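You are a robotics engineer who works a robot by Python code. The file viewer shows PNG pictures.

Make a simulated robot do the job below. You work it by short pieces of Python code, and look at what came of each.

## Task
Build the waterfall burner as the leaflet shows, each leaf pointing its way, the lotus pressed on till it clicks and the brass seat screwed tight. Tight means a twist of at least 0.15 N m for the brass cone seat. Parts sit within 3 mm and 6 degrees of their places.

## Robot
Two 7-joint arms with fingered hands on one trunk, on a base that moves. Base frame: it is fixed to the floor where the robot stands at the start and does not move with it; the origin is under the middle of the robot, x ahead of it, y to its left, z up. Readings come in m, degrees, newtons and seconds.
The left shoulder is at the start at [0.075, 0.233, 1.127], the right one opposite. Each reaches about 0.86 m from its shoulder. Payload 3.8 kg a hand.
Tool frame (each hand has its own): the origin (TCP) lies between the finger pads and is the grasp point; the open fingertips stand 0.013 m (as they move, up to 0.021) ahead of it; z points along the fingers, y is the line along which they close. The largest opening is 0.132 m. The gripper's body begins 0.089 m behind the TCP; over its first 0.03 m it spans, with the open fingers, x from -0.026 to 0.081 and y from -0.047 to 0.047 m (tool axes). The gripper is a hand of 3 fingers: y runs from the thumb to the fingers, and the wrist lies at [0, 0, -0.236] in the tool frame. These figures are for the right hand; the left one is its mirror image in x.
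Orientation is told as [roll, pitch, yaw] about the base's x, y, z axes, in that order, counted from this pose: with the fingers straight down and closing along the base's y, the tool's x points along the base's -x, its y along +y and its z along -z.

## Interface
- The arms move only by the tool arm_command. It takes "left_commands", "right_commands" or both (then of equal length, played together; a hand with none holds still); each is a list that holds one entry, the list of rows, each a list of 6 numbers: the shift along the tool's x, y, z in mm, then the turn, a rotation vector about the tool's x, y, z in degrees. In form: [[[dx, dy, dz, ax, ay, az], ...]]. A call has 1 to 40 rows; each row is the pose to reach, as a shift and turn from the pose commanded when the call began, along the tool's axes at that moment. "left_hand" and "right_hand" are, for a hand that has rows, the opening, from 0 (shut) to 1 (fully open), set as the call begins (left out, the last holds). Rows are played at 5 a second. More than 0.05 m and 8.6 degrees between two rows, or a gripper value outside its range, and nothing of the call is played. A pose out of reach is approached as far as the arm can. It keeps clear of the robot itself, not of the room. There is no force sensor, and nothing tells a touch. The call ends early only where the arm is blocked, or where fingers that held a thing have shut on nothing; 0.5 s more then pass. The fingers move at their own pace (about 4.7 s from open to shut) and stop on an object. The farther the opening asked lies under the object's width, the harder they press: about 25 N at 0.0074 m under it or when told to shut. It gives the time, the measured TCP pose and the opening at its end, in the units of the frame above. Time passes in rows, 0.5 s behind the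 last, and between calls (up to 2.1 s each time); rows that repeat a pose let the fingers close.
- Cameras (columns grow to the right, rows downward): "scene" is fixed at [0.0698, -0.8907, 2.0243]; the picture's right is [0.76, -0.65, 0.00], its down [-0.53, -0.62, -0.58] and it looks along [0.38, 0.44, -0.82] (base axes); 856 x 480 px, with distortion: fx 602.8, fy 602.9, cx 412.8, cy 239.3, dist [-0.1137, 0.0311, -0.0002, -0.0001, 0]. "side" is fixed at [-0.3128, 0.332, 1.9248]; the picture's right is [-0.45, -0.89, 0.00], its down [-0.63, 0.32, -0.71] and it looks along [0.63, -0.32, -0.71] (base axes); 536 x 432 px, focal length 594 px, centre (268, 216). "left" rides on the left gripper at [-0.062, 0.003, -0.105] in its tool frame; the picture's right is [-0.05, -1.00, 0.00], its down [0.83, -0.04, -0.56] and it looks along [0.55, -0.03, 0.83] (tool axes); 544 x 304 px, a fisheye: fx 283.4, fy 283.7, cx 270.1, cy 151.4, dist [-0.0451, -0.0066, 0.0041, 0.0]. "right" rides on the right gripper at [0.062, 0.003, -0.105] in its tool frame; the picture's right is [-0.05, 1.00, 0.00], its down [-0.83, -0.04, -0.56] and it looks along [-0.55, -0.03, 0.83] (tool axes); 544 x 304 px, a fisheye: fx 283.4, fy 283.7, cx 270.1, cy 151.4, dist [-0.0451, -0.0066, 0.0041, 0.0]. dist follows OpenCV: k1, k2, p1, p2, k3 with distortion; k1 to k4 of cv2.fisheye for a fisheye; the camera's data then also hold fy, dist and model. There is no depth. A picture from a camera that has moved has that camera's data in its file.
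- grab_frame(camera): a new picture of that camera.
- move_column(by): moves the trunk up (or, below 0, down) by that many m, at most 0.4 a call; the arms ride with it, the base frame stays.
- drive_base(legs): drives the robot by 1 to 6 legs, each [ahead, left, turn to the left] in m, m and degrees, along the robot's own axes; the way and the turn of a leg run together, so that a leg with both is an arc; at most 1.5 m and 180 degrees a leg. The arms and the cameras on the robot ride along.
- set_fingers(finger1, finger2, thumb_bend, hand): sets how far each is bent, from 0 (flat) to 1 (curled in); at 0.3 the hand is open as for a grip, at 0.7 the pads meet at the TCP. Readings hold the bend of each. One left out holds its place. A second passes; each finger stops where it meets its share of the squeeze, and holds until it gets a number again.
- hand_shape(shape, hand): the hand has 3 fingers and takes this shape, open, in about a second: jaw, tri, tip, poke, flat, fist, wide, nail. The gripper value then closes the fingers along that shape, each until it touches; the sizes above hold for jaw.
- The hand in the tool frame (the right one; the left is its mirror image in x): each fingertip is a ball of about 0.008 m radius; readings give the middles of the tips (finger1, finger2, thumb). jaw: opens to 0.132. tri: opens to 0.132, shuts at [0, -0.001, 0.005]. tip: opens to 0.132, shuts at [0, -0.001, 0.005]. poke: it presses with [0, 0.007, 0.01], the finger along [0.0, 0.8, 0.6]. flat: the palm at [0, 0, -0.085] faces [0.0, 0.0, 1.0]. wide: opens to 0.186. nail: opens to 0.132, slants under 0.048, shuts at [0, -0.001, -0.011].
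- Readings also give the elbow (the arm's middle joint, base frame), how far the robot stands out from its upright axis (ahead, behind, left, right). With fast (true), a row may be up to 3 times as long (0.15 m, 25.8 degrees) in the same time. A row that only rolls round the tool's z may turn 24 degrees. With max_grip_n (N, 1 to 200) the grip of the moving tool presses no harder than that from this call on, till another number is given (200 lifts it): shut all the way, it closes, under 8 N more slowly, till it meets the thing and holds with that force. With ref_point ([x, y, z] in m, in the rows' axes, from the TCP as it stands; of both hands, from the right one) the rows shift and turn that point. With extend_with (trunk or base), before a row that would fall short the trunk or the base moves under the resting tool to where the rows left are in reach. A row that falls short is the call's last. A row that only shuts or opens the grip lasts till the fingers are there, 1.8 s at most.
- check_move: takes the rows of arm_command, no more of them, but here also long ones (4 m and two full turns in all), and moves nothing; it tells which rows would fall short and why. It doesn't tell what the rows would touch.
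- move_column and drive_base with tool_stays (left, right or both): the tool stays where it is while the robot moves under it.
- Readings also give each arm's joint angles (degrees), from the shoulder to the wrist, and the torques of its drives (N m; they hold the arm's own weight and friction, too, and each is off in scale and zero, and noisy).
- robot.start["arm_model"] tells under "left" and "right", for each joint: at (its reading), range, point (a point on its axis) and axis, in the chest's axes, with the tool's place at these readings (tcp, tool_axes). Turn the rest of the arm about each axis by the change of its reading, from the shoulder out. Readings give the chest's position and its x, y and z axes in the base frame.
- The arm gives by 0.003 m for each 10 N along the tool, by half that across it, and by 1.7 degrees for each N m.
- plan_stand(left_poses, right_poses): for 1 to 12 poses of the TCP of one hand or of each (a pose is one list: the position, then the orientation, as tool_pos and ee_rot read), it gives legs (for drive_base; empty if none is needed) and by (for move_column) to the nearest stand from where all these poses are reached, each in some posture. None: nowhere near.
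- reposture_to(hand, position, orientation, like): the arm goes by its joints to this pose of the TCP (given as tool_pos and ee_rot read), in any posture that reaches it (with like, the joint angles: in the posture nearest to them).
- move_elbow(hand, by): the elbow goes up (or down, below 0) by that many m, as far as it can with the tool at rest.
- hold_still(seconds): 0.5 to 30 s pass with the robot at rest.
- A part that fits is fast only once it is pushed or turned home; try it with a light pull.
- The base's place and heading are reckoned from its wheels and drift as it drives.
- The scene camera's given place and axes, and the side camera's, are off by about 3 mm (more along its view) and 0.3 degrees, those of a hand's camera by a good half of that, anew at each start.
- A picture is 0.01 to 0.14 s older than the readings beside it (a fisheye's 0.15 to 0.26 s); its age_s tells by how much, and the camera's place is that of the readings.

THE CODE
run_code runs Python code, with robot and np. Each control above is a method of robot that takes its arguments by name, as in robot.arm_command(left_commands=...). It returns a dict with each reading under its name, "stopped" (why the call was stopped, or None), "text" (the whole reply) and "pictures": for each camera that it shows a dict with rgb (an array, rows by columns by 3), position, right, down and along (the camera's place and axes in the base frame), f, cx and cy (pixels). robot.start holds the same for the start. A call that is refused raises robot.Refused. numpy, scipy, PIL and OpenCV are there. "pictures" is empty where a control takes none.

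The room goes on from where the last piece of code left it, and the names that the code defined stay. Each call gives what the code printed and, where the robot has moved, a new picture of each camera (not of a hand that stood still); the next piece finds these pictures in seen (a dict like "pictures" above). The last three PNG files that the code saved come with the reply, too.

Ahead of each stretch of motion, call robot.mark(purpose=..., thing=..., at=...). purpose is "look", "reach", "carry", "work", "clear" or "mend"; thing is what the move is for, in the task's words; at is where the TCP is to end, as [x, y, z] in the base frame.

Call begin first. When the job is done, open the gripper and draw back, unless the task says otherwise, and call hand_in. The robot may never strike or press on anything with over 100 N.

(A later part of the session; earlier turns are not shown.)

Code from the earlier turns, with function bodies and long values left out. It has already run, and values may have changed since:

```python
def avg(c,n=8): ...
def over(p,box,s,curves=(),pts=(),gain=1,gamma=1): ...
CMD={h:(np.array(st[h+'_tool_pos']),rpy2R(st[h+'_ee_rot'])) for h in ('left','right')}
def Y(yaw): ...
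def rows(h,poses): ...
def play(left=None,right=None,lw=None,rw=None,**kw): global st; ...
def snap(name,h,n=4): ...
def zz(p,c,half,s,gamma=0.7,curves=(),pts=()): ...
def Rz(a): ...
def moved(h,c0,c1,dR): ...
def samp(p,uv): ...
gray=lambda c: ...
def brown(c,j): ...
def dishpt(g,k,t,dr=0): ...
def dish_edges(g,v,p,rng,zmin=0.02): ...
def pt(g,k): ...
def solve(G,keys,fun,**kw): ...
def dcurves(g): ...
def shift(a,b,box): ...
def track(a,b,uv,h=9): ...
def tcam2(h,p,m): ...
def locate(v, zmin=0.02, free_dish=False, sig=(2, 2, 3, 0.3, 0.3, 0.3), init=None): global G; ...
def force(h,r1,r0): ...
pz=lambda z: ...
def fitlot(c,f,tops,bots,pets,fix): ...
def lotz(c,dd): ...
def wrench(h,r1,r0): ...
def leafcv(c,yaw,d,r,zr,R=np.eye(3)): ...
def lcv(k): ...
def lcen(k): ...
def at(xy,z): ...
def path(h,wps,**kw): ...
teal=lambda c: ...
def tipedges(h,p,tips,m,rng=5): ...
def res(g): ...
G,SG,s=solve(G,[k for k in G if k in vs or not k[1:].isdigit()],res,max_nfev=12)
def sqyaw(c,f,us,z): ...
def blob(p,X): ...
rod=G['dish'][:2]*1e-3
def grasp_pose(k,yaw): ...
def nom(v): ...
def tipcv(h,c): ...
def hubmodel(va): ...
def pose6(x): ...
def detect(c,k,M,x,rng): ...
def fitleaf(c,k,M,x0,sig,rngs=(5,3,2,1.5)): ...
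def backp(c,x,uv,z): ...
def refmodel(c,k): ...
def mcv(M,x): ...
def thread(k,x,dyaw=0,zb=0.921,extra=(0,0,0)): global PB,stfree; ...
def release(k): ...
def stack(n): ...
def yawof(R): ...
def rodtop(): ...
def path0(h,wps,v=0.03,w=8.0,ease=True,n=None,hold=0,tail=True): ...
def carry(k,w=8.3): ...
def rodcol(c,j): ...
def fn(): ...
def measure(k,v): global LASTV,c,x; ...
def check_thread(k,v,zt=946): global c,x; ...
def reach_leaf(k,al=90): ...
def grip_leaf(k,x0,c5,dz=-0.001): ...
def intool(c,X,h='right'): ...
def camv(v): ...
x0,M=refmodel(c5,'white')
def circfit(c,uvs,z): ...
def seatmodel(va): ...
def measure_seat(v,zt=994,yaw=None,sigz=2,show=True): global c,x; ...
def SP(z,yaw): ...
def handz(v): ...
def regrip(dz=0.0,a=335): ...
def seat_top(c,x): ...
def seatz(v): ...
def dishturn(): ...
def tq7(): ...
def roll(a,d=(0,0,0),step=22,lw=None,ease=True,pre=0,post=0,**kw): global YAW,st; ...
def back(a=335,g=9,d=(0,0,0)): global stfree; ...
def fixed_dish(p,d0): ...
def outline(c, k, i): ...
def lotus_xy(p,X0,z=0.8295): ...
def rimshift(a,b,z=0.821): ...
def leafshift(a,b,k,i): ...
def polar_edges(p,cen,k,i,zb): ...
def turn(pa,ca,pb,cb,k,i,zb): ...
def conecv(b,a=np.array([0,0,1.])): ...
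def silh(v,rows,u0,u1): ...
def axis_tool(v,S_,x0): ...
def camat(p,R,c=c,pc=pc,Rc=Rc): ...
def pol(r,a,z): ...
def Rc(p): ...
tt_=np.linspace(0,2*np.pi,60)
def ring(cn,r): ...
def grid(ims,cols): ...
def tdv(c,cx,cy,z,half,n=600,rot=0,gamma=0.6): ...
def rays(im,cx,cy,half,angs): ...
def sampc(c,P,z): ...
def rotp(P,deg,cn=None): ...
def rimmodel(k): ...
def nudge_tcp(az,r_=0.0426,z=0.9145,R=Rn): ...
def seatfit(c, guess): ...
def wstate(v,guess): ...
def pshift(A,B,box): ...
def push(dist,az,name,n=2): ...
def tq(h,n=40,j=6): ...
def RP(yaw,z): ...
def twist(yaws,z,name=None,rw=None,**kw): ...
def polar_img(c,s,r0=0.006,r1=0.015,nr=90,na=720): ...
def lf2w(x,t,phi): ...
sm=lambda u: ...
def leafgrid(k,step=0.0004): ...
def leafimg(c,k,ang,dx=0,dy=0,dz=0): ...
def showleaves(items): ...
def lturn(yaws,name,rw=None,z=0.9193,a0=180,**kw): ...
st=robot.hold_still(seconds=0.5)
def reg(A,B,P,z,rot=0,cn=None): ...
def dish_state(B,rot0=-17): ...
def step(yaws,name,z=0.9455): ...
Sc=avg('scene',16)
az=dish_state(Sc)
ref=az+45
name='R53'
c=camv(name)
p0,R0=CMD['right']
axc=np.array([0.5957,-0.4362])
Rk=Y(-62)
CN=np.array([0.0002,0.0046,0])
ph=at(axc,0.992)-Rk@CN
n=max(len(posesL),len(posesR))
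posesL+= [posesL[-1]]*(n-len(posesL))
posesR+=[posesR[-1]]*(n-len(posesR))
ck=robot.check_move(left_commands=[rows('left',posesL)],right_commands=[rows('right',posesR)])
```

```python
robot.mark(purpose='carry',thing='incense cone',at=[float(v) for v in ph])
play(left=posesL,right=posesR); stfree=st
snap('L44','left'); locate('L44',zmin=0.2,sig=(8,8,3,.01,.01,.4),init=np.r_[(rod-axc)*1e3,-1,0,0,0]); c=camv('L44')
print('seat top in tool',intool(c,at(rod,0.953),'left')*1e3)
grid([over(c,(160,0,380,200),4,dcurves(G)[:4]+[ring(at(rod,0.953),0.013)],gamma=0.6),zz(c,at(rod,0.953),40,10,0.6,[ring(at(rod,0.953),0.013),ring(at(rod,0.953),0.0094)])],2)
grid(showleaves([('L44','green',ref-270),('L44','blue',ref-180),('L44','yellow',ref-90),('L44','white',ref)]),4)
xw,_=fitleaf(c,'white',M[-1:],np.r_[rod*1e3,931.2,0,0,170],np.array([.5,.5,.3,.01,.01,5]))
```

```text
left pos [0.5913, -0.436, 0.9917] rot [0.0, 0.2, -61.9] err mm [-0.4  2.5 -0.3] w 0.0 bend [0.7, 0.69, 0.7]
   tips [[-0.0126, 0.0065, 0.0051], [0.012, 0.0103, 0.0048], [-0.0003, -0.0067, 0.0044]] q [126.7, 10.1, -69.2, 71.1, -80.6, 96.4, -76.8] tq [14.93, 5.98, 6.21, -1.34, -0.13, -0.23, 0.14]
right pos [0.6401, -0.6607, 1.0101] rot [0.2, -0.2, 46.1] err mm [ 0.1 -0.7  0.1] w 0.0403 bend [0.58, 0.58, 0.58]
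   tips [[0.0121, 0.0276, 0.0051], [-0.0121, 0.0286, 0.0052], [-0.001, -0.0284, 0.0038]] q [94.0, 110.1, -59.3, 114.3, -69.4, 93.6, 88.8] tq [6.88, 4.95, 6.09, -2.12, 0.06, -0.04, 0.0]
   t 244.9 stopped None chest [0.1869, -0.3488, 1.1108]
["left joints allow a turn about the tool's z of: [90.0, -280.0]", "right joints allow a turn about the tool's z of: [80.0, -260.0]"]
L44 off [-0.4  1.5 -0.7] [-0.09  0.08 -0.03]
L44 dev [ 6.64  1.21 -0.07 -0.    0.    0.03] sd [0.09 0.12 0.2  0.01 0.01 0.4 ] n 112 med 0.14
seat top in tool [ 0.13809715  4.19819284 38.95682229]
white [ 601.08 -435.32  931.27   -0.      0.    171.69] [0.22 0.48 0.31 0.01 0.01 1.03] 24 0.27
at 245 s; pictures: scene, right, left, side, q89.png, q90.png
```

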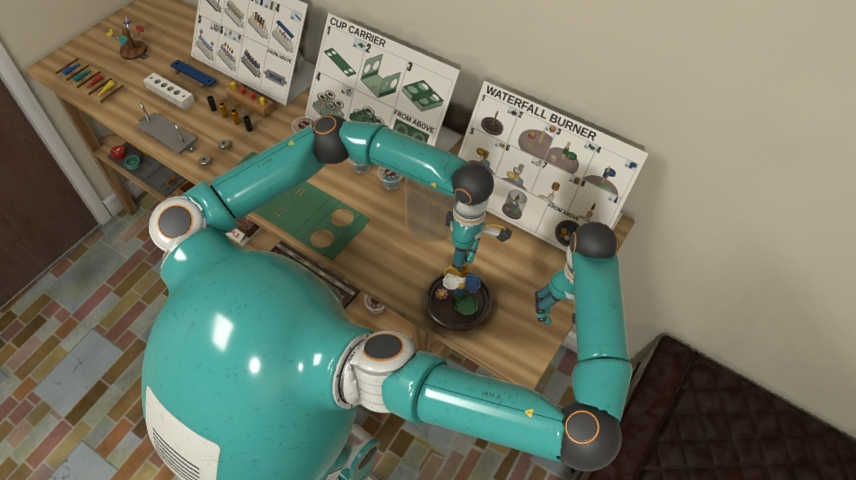

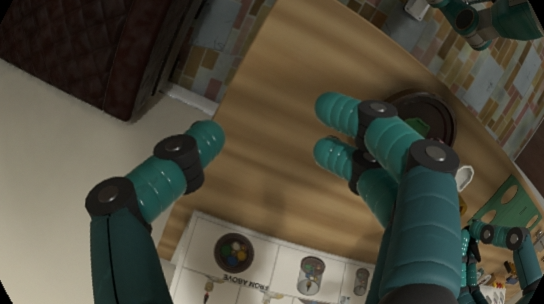

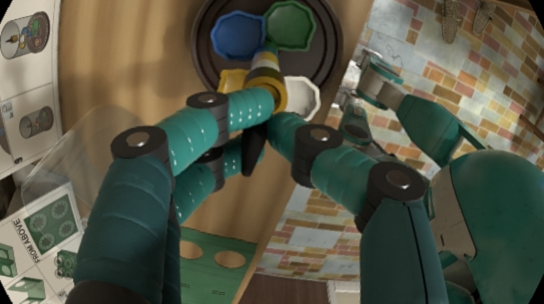

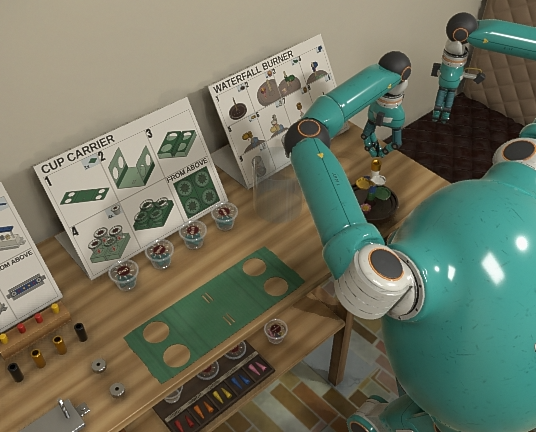

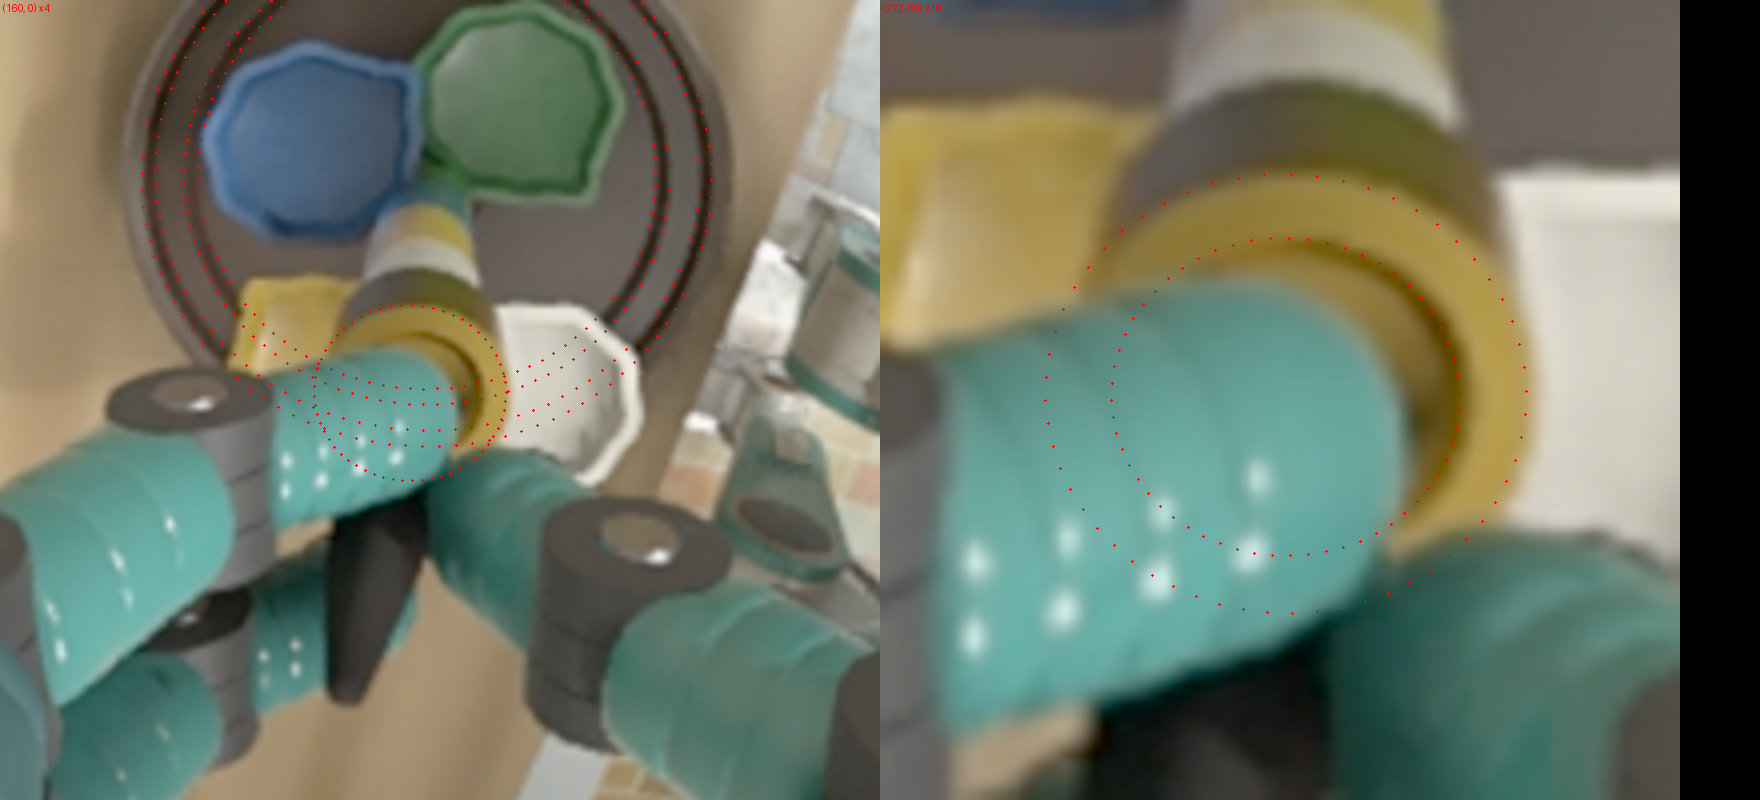

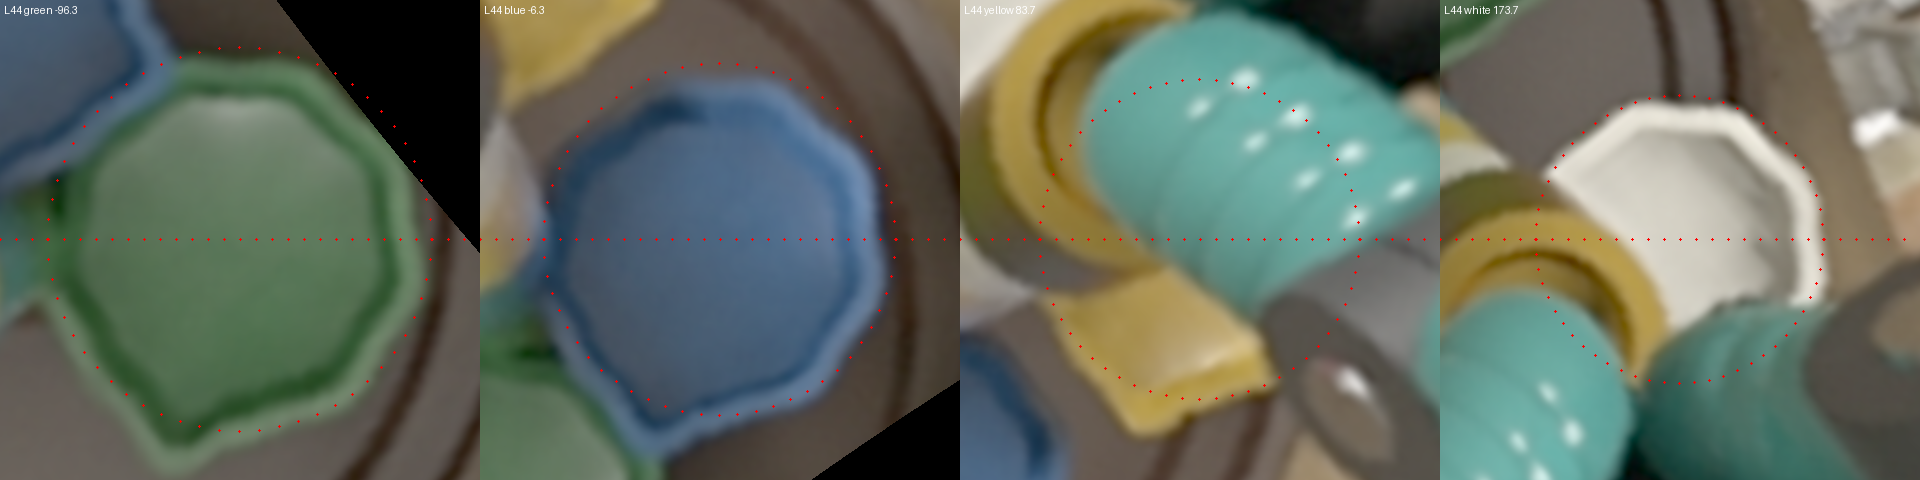

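```python
p0,R0=CMD['left']
p1=p0+R0@np.array([-0.0001,-0.0005,0.0243])
robot.mark(purpose='carry',thing='incense cone',at=[float(v) for v in p1])
poses=[(p0+(p1-p0)*u,R0) for u in (0.15,0.42,0.7,0.88,0.97,1,1)]
play(left=poses); print('force',force('left',st,stfree))
def look(name):
    snap(name,'left'); locate(name,zmin=0.2,sig=(8,8,3,.01,.01,.4),init=G['L44']); c=camv(name)
    print('seat top in tool',intool(c,at(rod,0.953),'left')*1e3)
    Dd=avg('side',8); Ss=avg('scene',8)
    grid([over(c,(205,60,325,190),6,[ring(at(rod,0.953),0.013)],gamma=0.55),over(Dd,(350,125,400,190),12,gamma=0.7),over(Ss,(435,235,485,300),12,gamma=0.7)],3)
look('L45')
```

```text
left pos [0.5912, -0.4376, 0.9679] rot [-0.1, 0.1, -61.9] err mm [-0.1  1.3  0.2] w 0.0 bend [0.7, 0.69, 0.7]
   tips [[-0.0126, 0.0065, 0.0051], [0.012, 0.0103, 0.0048], [-0.0003, -0.0067, 0.0044]] q [124.6, 9.8, -70.7, 72.5, -82.1, 94.5, -76.1] tq [14.94, 4.4, 5.86, -1.84, -0.15, -0.35, 0.04]
   t 246.5 stopped None chest [0.1867, -0.3487, 1.1109]
["left joints allow a turn about the tool's z of: [90.0, -280.0]"]
force [-0.3  0.6  1.5]
L45 off [-0.9  0.2  0.5] [-0.16  0.09  0.11]
L45 dev [ 6.29  1.02  0.75 -0.    0.   -0.  ] sd [0.09 0.11 0.18 0.01 0.01 0.4 ] n 100 med 0.13
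seat top in tool [ 0.2751396   5.14854107 15.47381045]
at 247 s; pictures: scene, left, side
```

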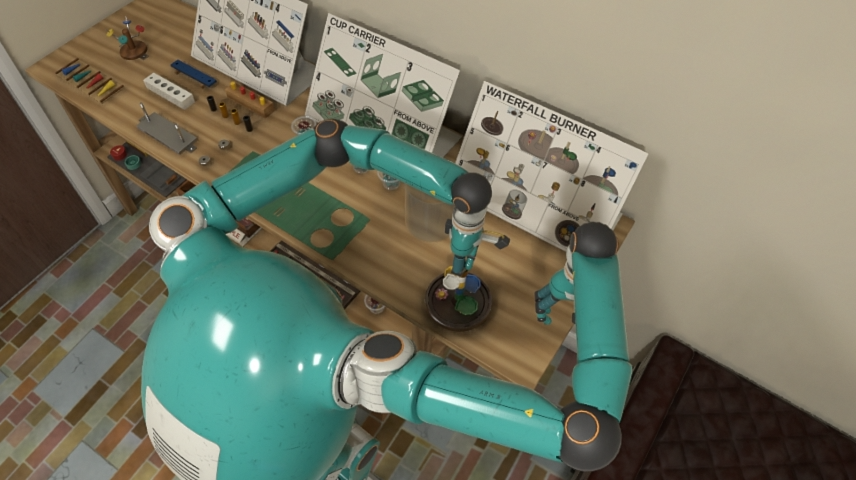

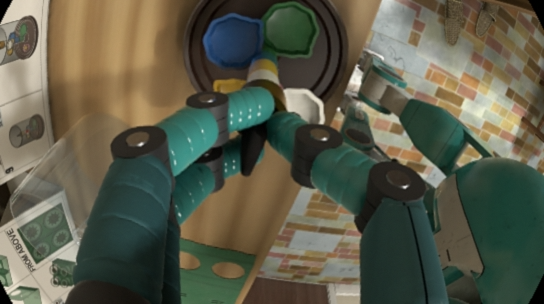

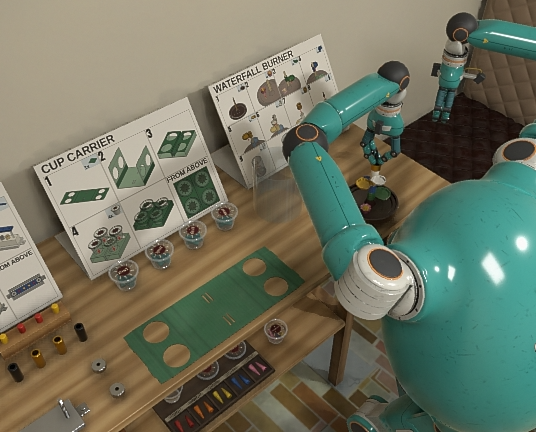

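```python
def look(name):
    snap(name,'left'); locate(name,zmin=0.2,sig=(8,8,3,.01,.01,.4),init=G['L44']); c=camv(name)
    print('seat top in tool',intool(c,at(rod,0.953),'left')*1e3)
    Dd=avg('side',8); Ss=avg('scene',8)
    grid([over(c,(205,60,325,190),5,[ring(at(rod,0.953),0.013)],gamma=0.55),over(Dd,(350,125,400,190),10,gamma=0.7),over(Ss,(435,235,485,300),10,gamma=0.7)],3)
p0,R0=CMD['left']; p1=p0+R0@np.array([0,0.0002,0.0016])
robot.mark(purpose='carry',thing='incense cone',at=[float(v) for v in p1])
play(left=[(p1,R0)]*2); print('force',force('left',st,stfree))
look('L46')
```

```text
left pos [0.591, -0.4376, 0.9678] rot [0.0, 0.1, -61.9] err mm [-0.5  1.2  1.7] w 0.0 bend [0.7, 0.69, 0.7]
   tips [[-0.0126, 0.0065, 0.0051], [0.012, 0.0103, 0.0048], [-0.0003, -0.0067, 0.0044]] q [124.5, 9.8, -70.7, 72.7, -82.2, 94.4, -76.0] tq [13.44, 4.56, 5.18, -1.23, -0.07, -0.29, 0.09]
   t 247.0 stopped None chest [0.1866, -0.3487, 1.1109]
["left joints allow a turn about the tool's z of: [90.0, -290.0]"]
force [0.2 0.4 4. ]
L46 off [-1.2  0.2  1.9] [-0.19  0.04  0.09]
L46 dev [ 6.32  0.59  2.2  -0.    0.   -0.  ] sd [0.09 0.11 0.18 0.01 0.01 0.4 ] n 100 med 0.14
seat top in tool [ 0.66551119  5.12509938 15.32546835]
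at 247 s; pictures: scene, side, q92.png
```

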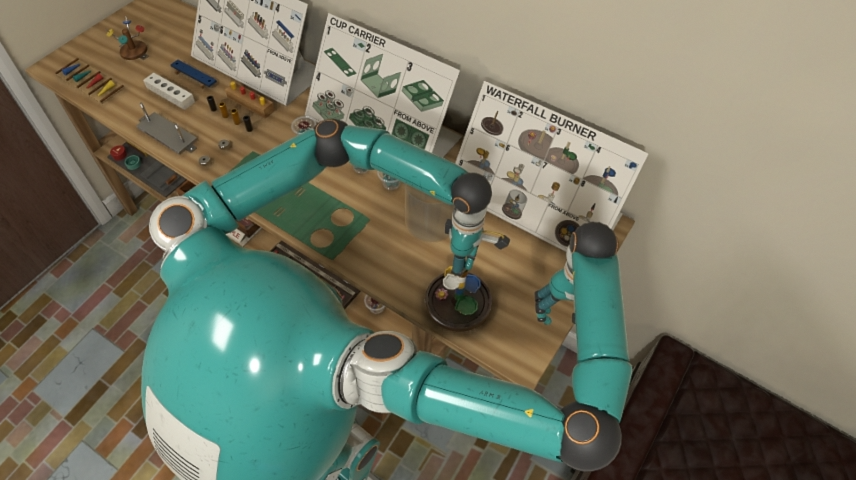

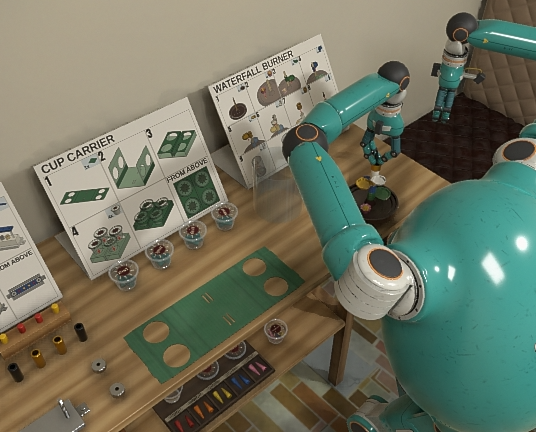

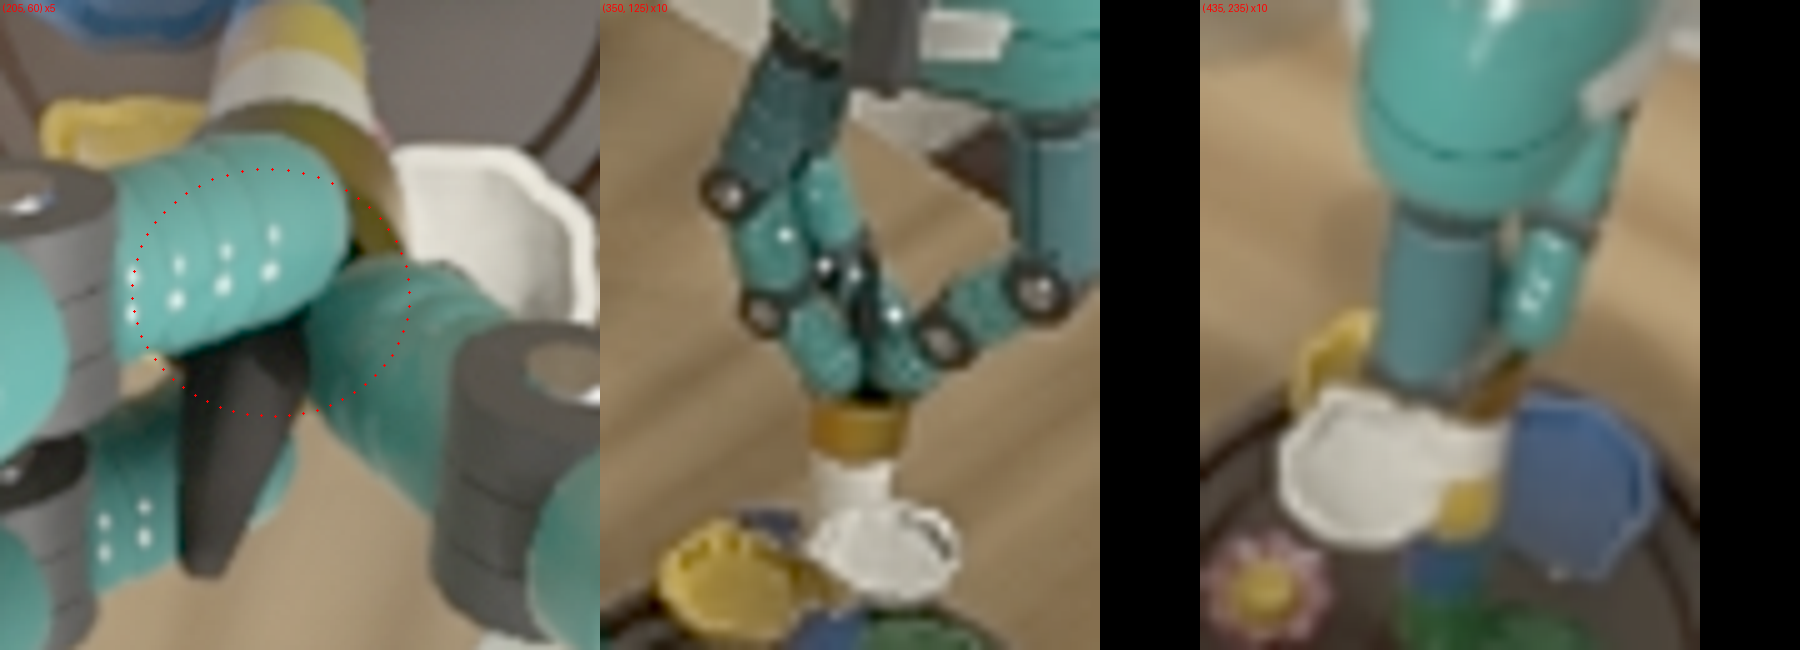

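```python
robot.mark(purpose='clear',thing='incense cone',at=[float(v) for v in p1])
st=robot.set_fingers(thumb_bend=0.64,hand='left')
print(st['left_bend'],st['left_fingertips'],st['left_tool_pos'],st['stopped'],st['time']); print('force',force('left',st,stfree))
look('L47')
```

```text
[0.7, 0.69, 0.67] [[-0.0123, 0.007, 0.004], [0.0125, 0.0104, 0.0047], [0.0006, -0.0123, 0.0041]] [0.5913, -0.4363, 0.968] None 248.3
force [1.1 0.5 3.3]
L47 off [-1.7 -0.6  1.7] [-0.1  -0.06  0.02]
L47 dev [ 7.18  0.99  1.7   0.   -0.   -0.  ] sd [0.09 0.11 0.18 0.01 0.01 0.4 ] n 103 med 0.17
seat top in tool [ 0.72138255  4.18306459 14.82657058]
at 248 s; pictures: scene, left, side, q93.png
```

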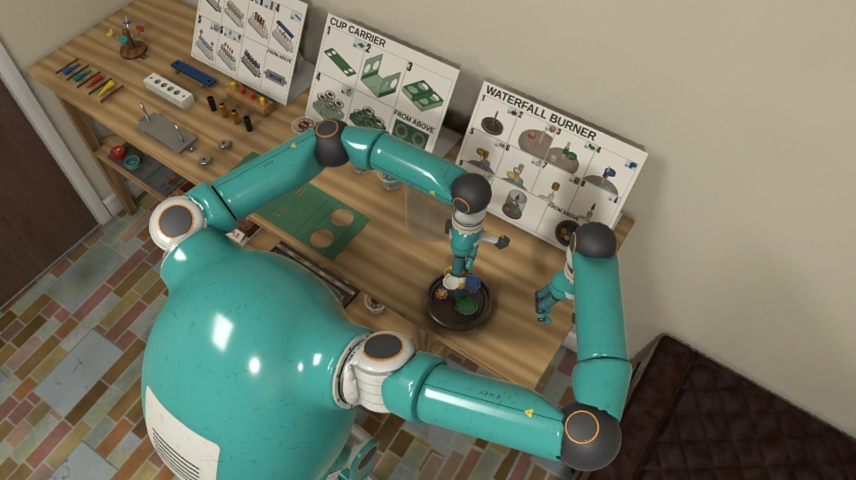

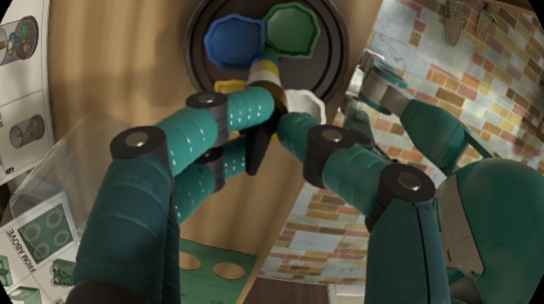

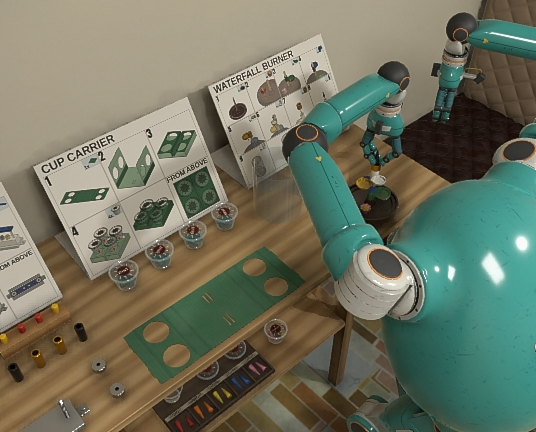

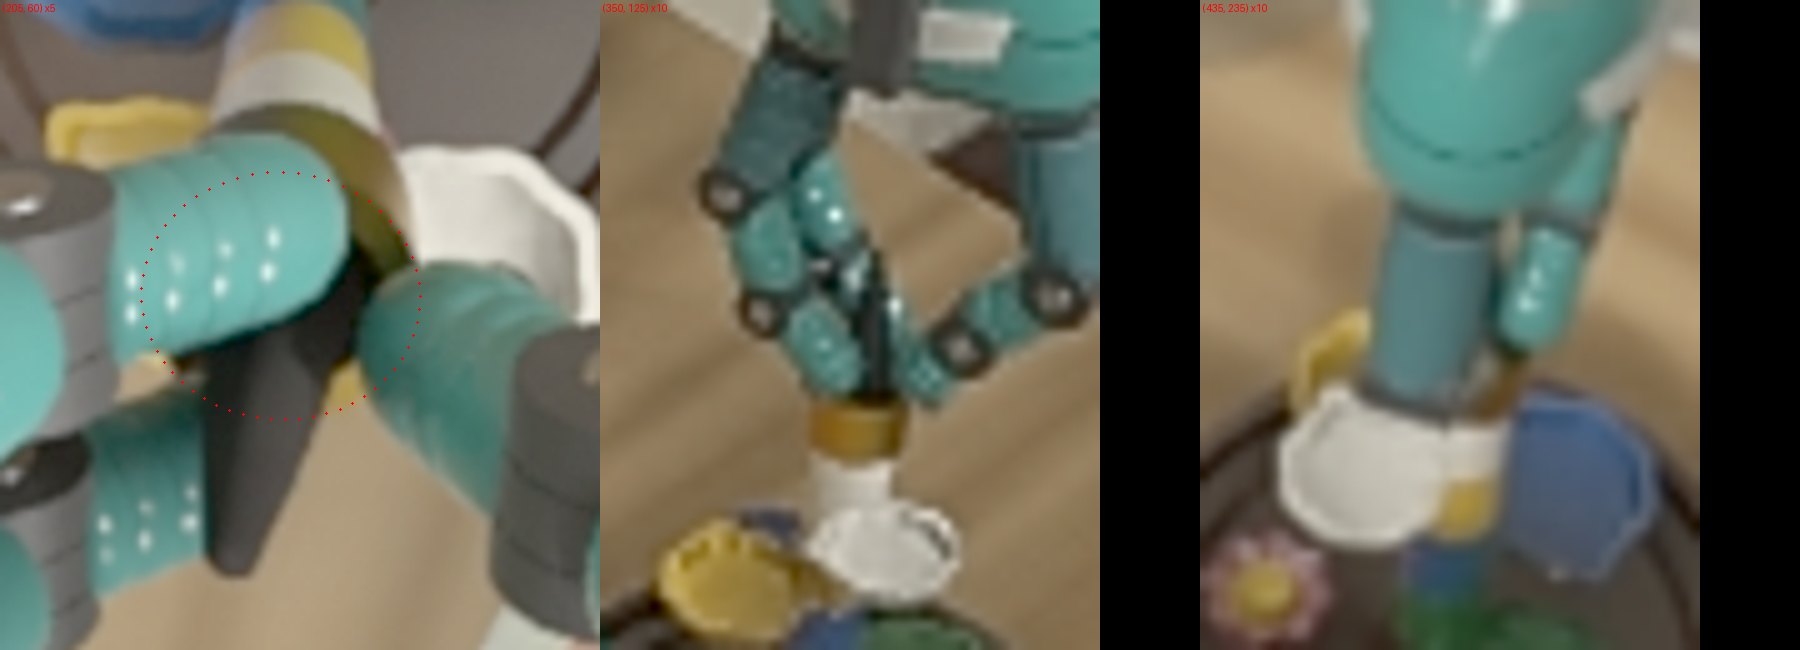

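```python
st=robot.set_fingers(finger1=0.68,finger2=0.665,hand='left')
print(st['left_bend'],st['left_fingertips'],st['left_tool_pos'],st['stopped'],st['time']); print('force',force('left',st,stfree))
look('L48')
```

```text
[0.7, 0.67, 0.65] [[-0.0122, 0.0097, 0.0045], [0.0115, 0.0128, 0.0045], [0.0004, -0.016, 0.0034]] [0.5897, -0.4374, 0.9662] None 249.6
force [-0.4 -1.   1.3]
L48 off [-1.4  0.8  1.2] [-0.15  0.07 -0.1 ]
L48 dev [ 6.13  0.39  0.49  0.    0.   -0.  ] sd [0.09 0.11 0.18 0.01 0.01 0.4 ] n 99 med 0.12
seat top in tool [ 0.75759073  5.38540326 13.61450156]
at 250 s; pictures: scene, left, side, q94.png
```

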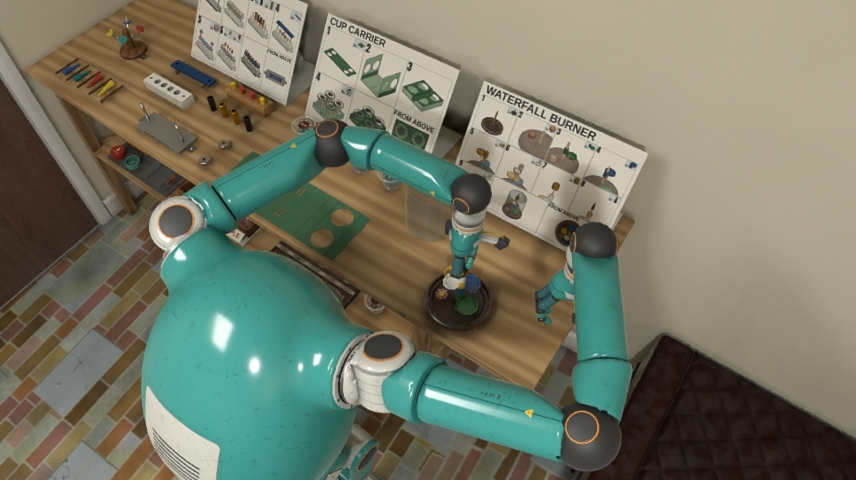

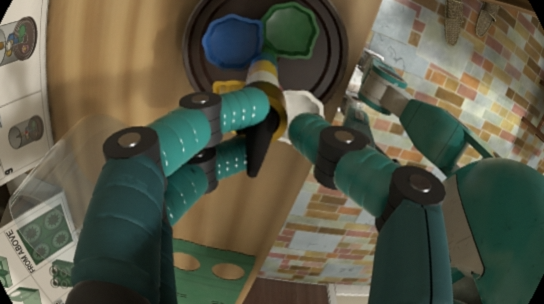

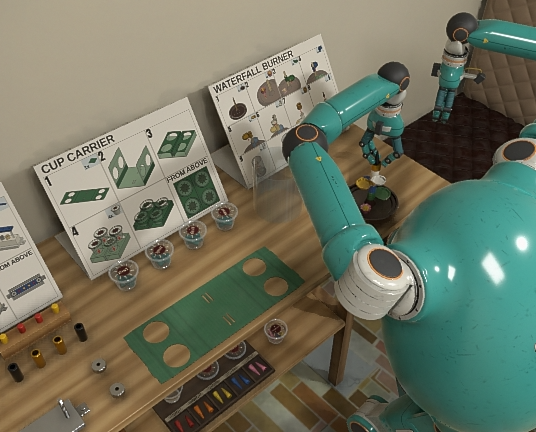

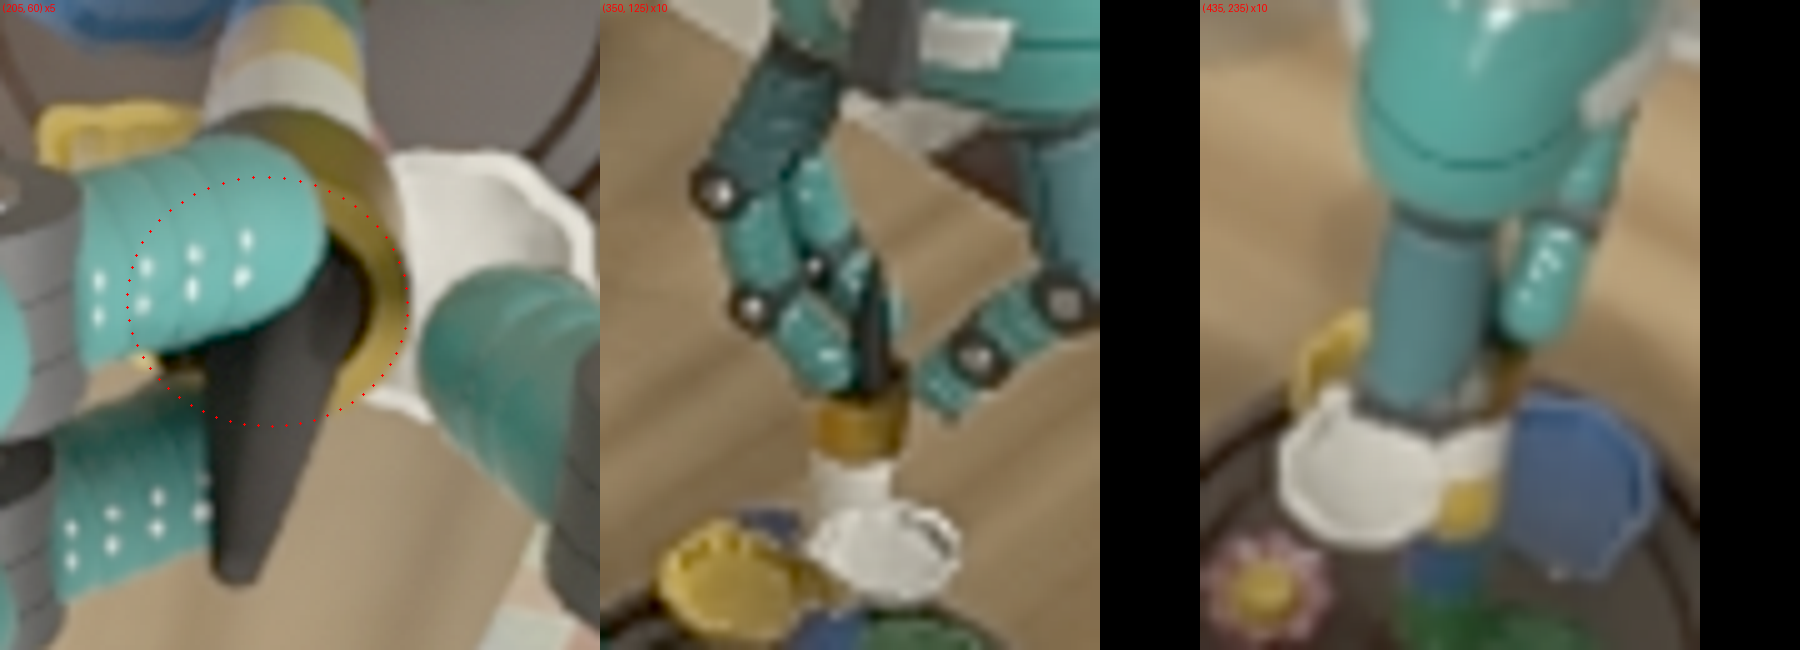

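```python
snap('L48','left',n=12); c=camv('L48')
def conelines(bs,ax=np.array([0,0,1.]),r0=0.0065,r1=0.0017,H=0.0395):
    ax=ax/np.linalg.norm(ax); e1=np.cross(ax,[1,0,0]); e1/=np.linalg.norm(e1); e2=np.cross(ax,e1)
    return [bs+ax*h+(r0+(r1-r0)*h/H)*(np.cos(tt_[::2,None])*e1+np.sin(tt_[::2,None])*e2) for h in (0,H/3,2*H/3,H)]
cup=[ring(at(rod,0.953),0.013),ring(at(rod,0.953),0.0094)]
grid([over(c,(222,90,297,185),12,cup+conelines(at(rod,0.9525)),gamma=0.45),over(c,(222,90,297,185),12,gamma=0.4)],2)
c41=nom('L41'); s=push.s
grid([zz(c41,s,52,9,0.7,[ring(s,0.013),ring(s,0.0095),ring(s-[0,0,0.003],0.0077),ring(s-[0,0,0.007],0.0077)]),zz(camv('R46'),at(rod,0.953),42,11,0.7,cup+[ring(at(rod,0.950),0.0077),ring(at(rod,0.946),0.0077)])],2)
```

```text
L48 off [-1.4  0.8  1.2] [-0.15  0.07 -0.1 ]
at 250 s; pictures: q95.png, q96.png
```

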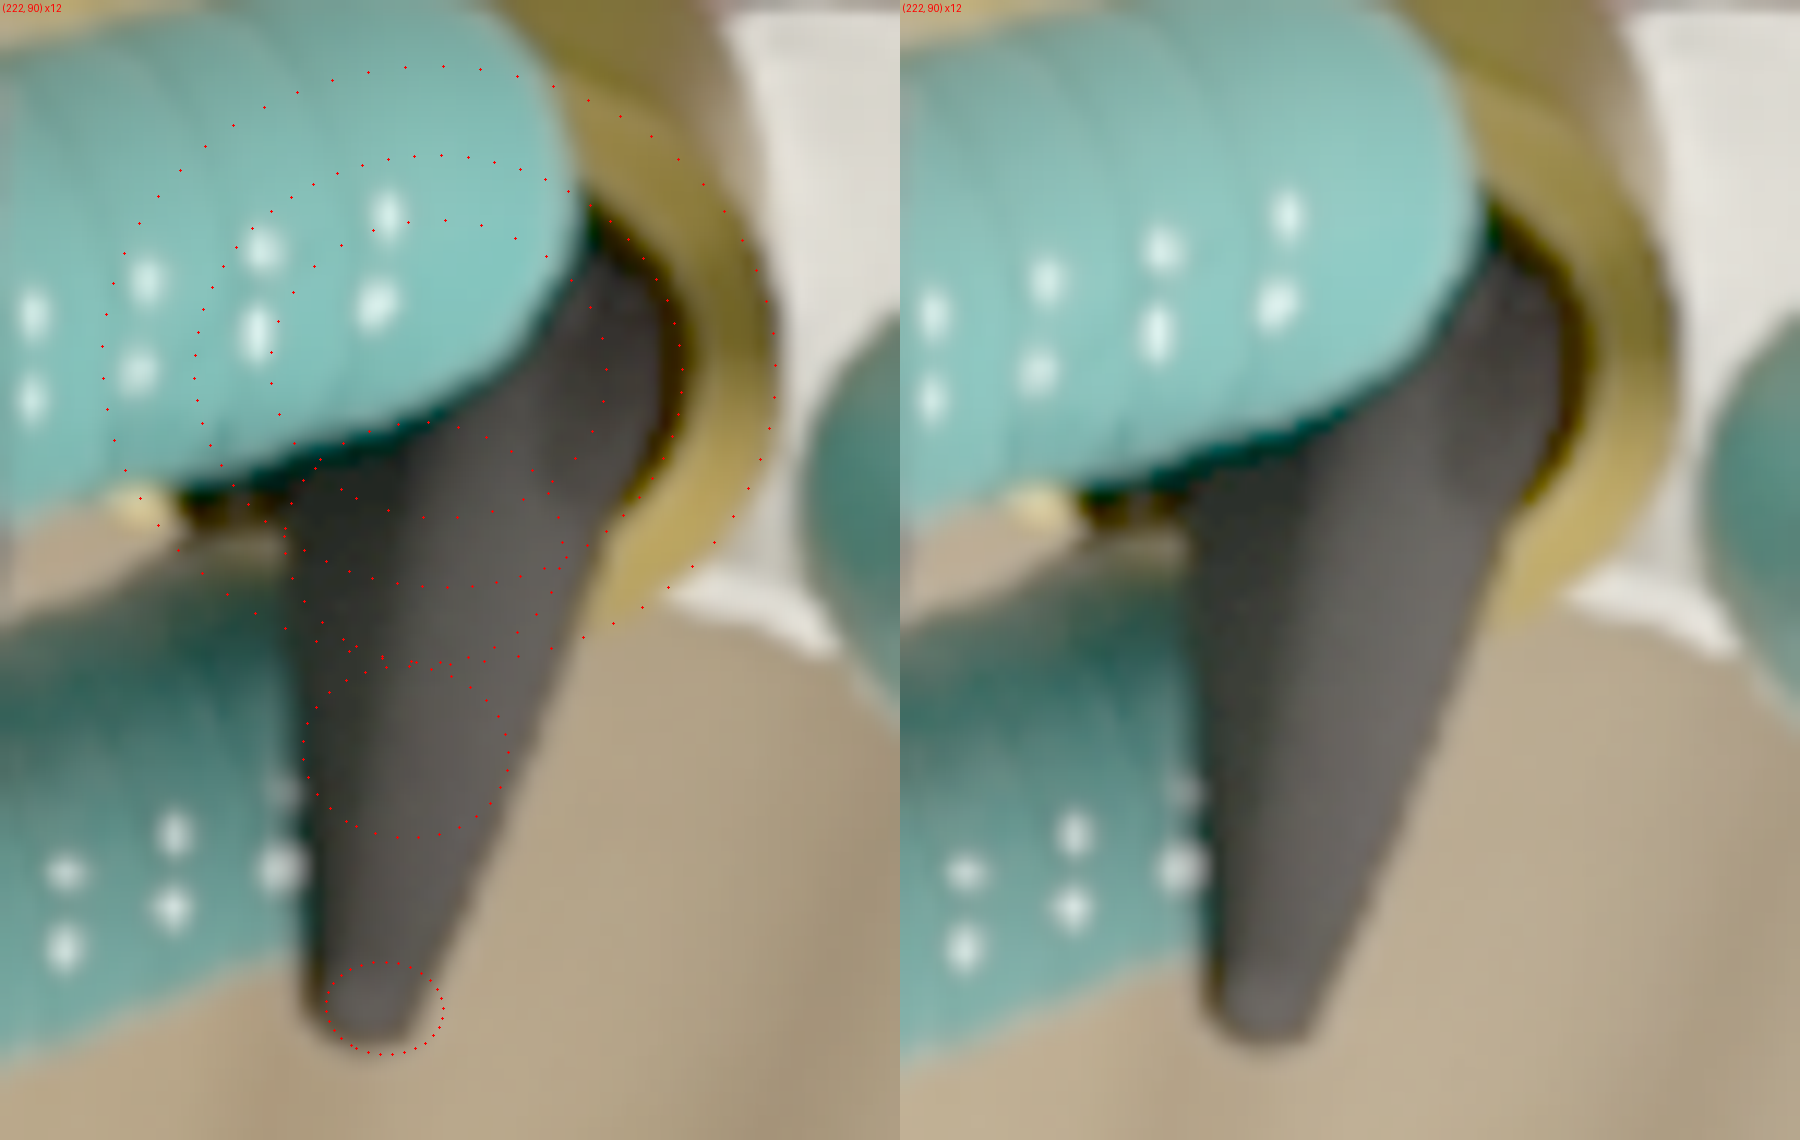

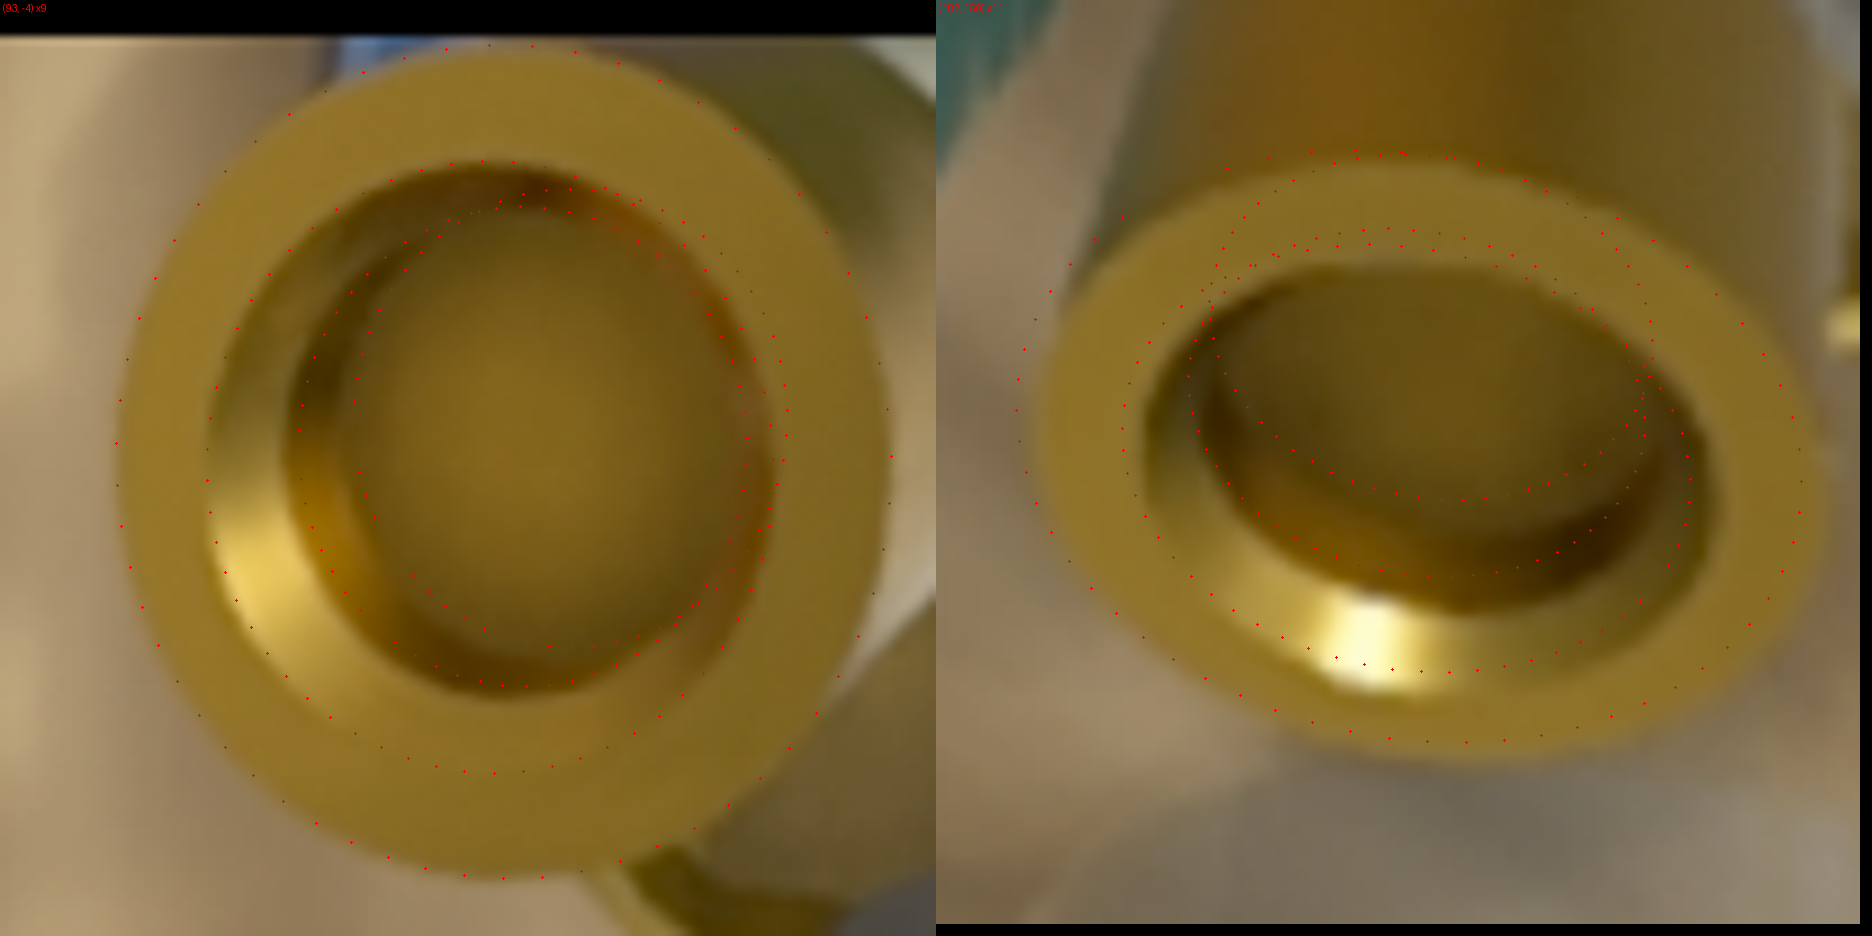

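```python
p0,R0=CMD['left']; p1=p0+R0@np.array([0.0002,0.0014,-0.0005])
robot.mark(purpose='carry',thing='incense cone',at=[float(v) for v in p1])
play(left=[((p0+p1)/2,R0),(p1,R0),(p1,R0),(p1,R0)]); print('force',force('left',st,stfree))
def look2(name,zb=0.947):
    snap(name,'left',n=8); locate(name,zmin=0.2,sig=(8,8,3,.01,.01,.4),init=G['L44']); c=camv(name)
    print('seat top in tool',intool(c,at(rod,0.953),'left')*1e3)
    grid([over(c,(222,85,312,190),8,cup+conelines(at(rod,zb),r0=0.007),gamma=0.45),over(avg('side',8),(350,130,400,185),14,gamma=0.7)],2)
look2('L49')
```

```text
left pos [0.5911, -0.4361, 0.9668] rot [0.0, 0.1, -61.9] err mm [-1.6  1.8  0.2] w 0.0131 bend [0.7, 0.67, 0.65]
   tips [[-0.0116, 0.0088, 0.0043], [0.012, 0.0142, 0.0039], [0.0004, -0.016, 0.0034]] q [124.4, 9.9, -70.8, 72.6, -82.3, 94.3, -76.2] tq [14.05, 5.31, 5.39, -1.76, -0.25, 0.06, 0.09]
   t 250.5 stopped None chest [0.1867, -0.3489, 1.1108]
["left joints allow a turn about the tool's z of: [90.0, -290.0]"]
force [-0.2 -1.2  2.1]
L49 off [-0.1  0.6  0.7] [-0.08 -0.01 -0.  ]
L49 dev [ 6.55  0.22  0.54 -0.    0.    0.01] sd [0.08 0.1  0.17 0.01 0.01 0.4 ] n 105 med 0.13
seat top in tool [ 0.9127258   3.69882378 14.16278879]
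at 251 s; pictures: scene, side, q97.png
```

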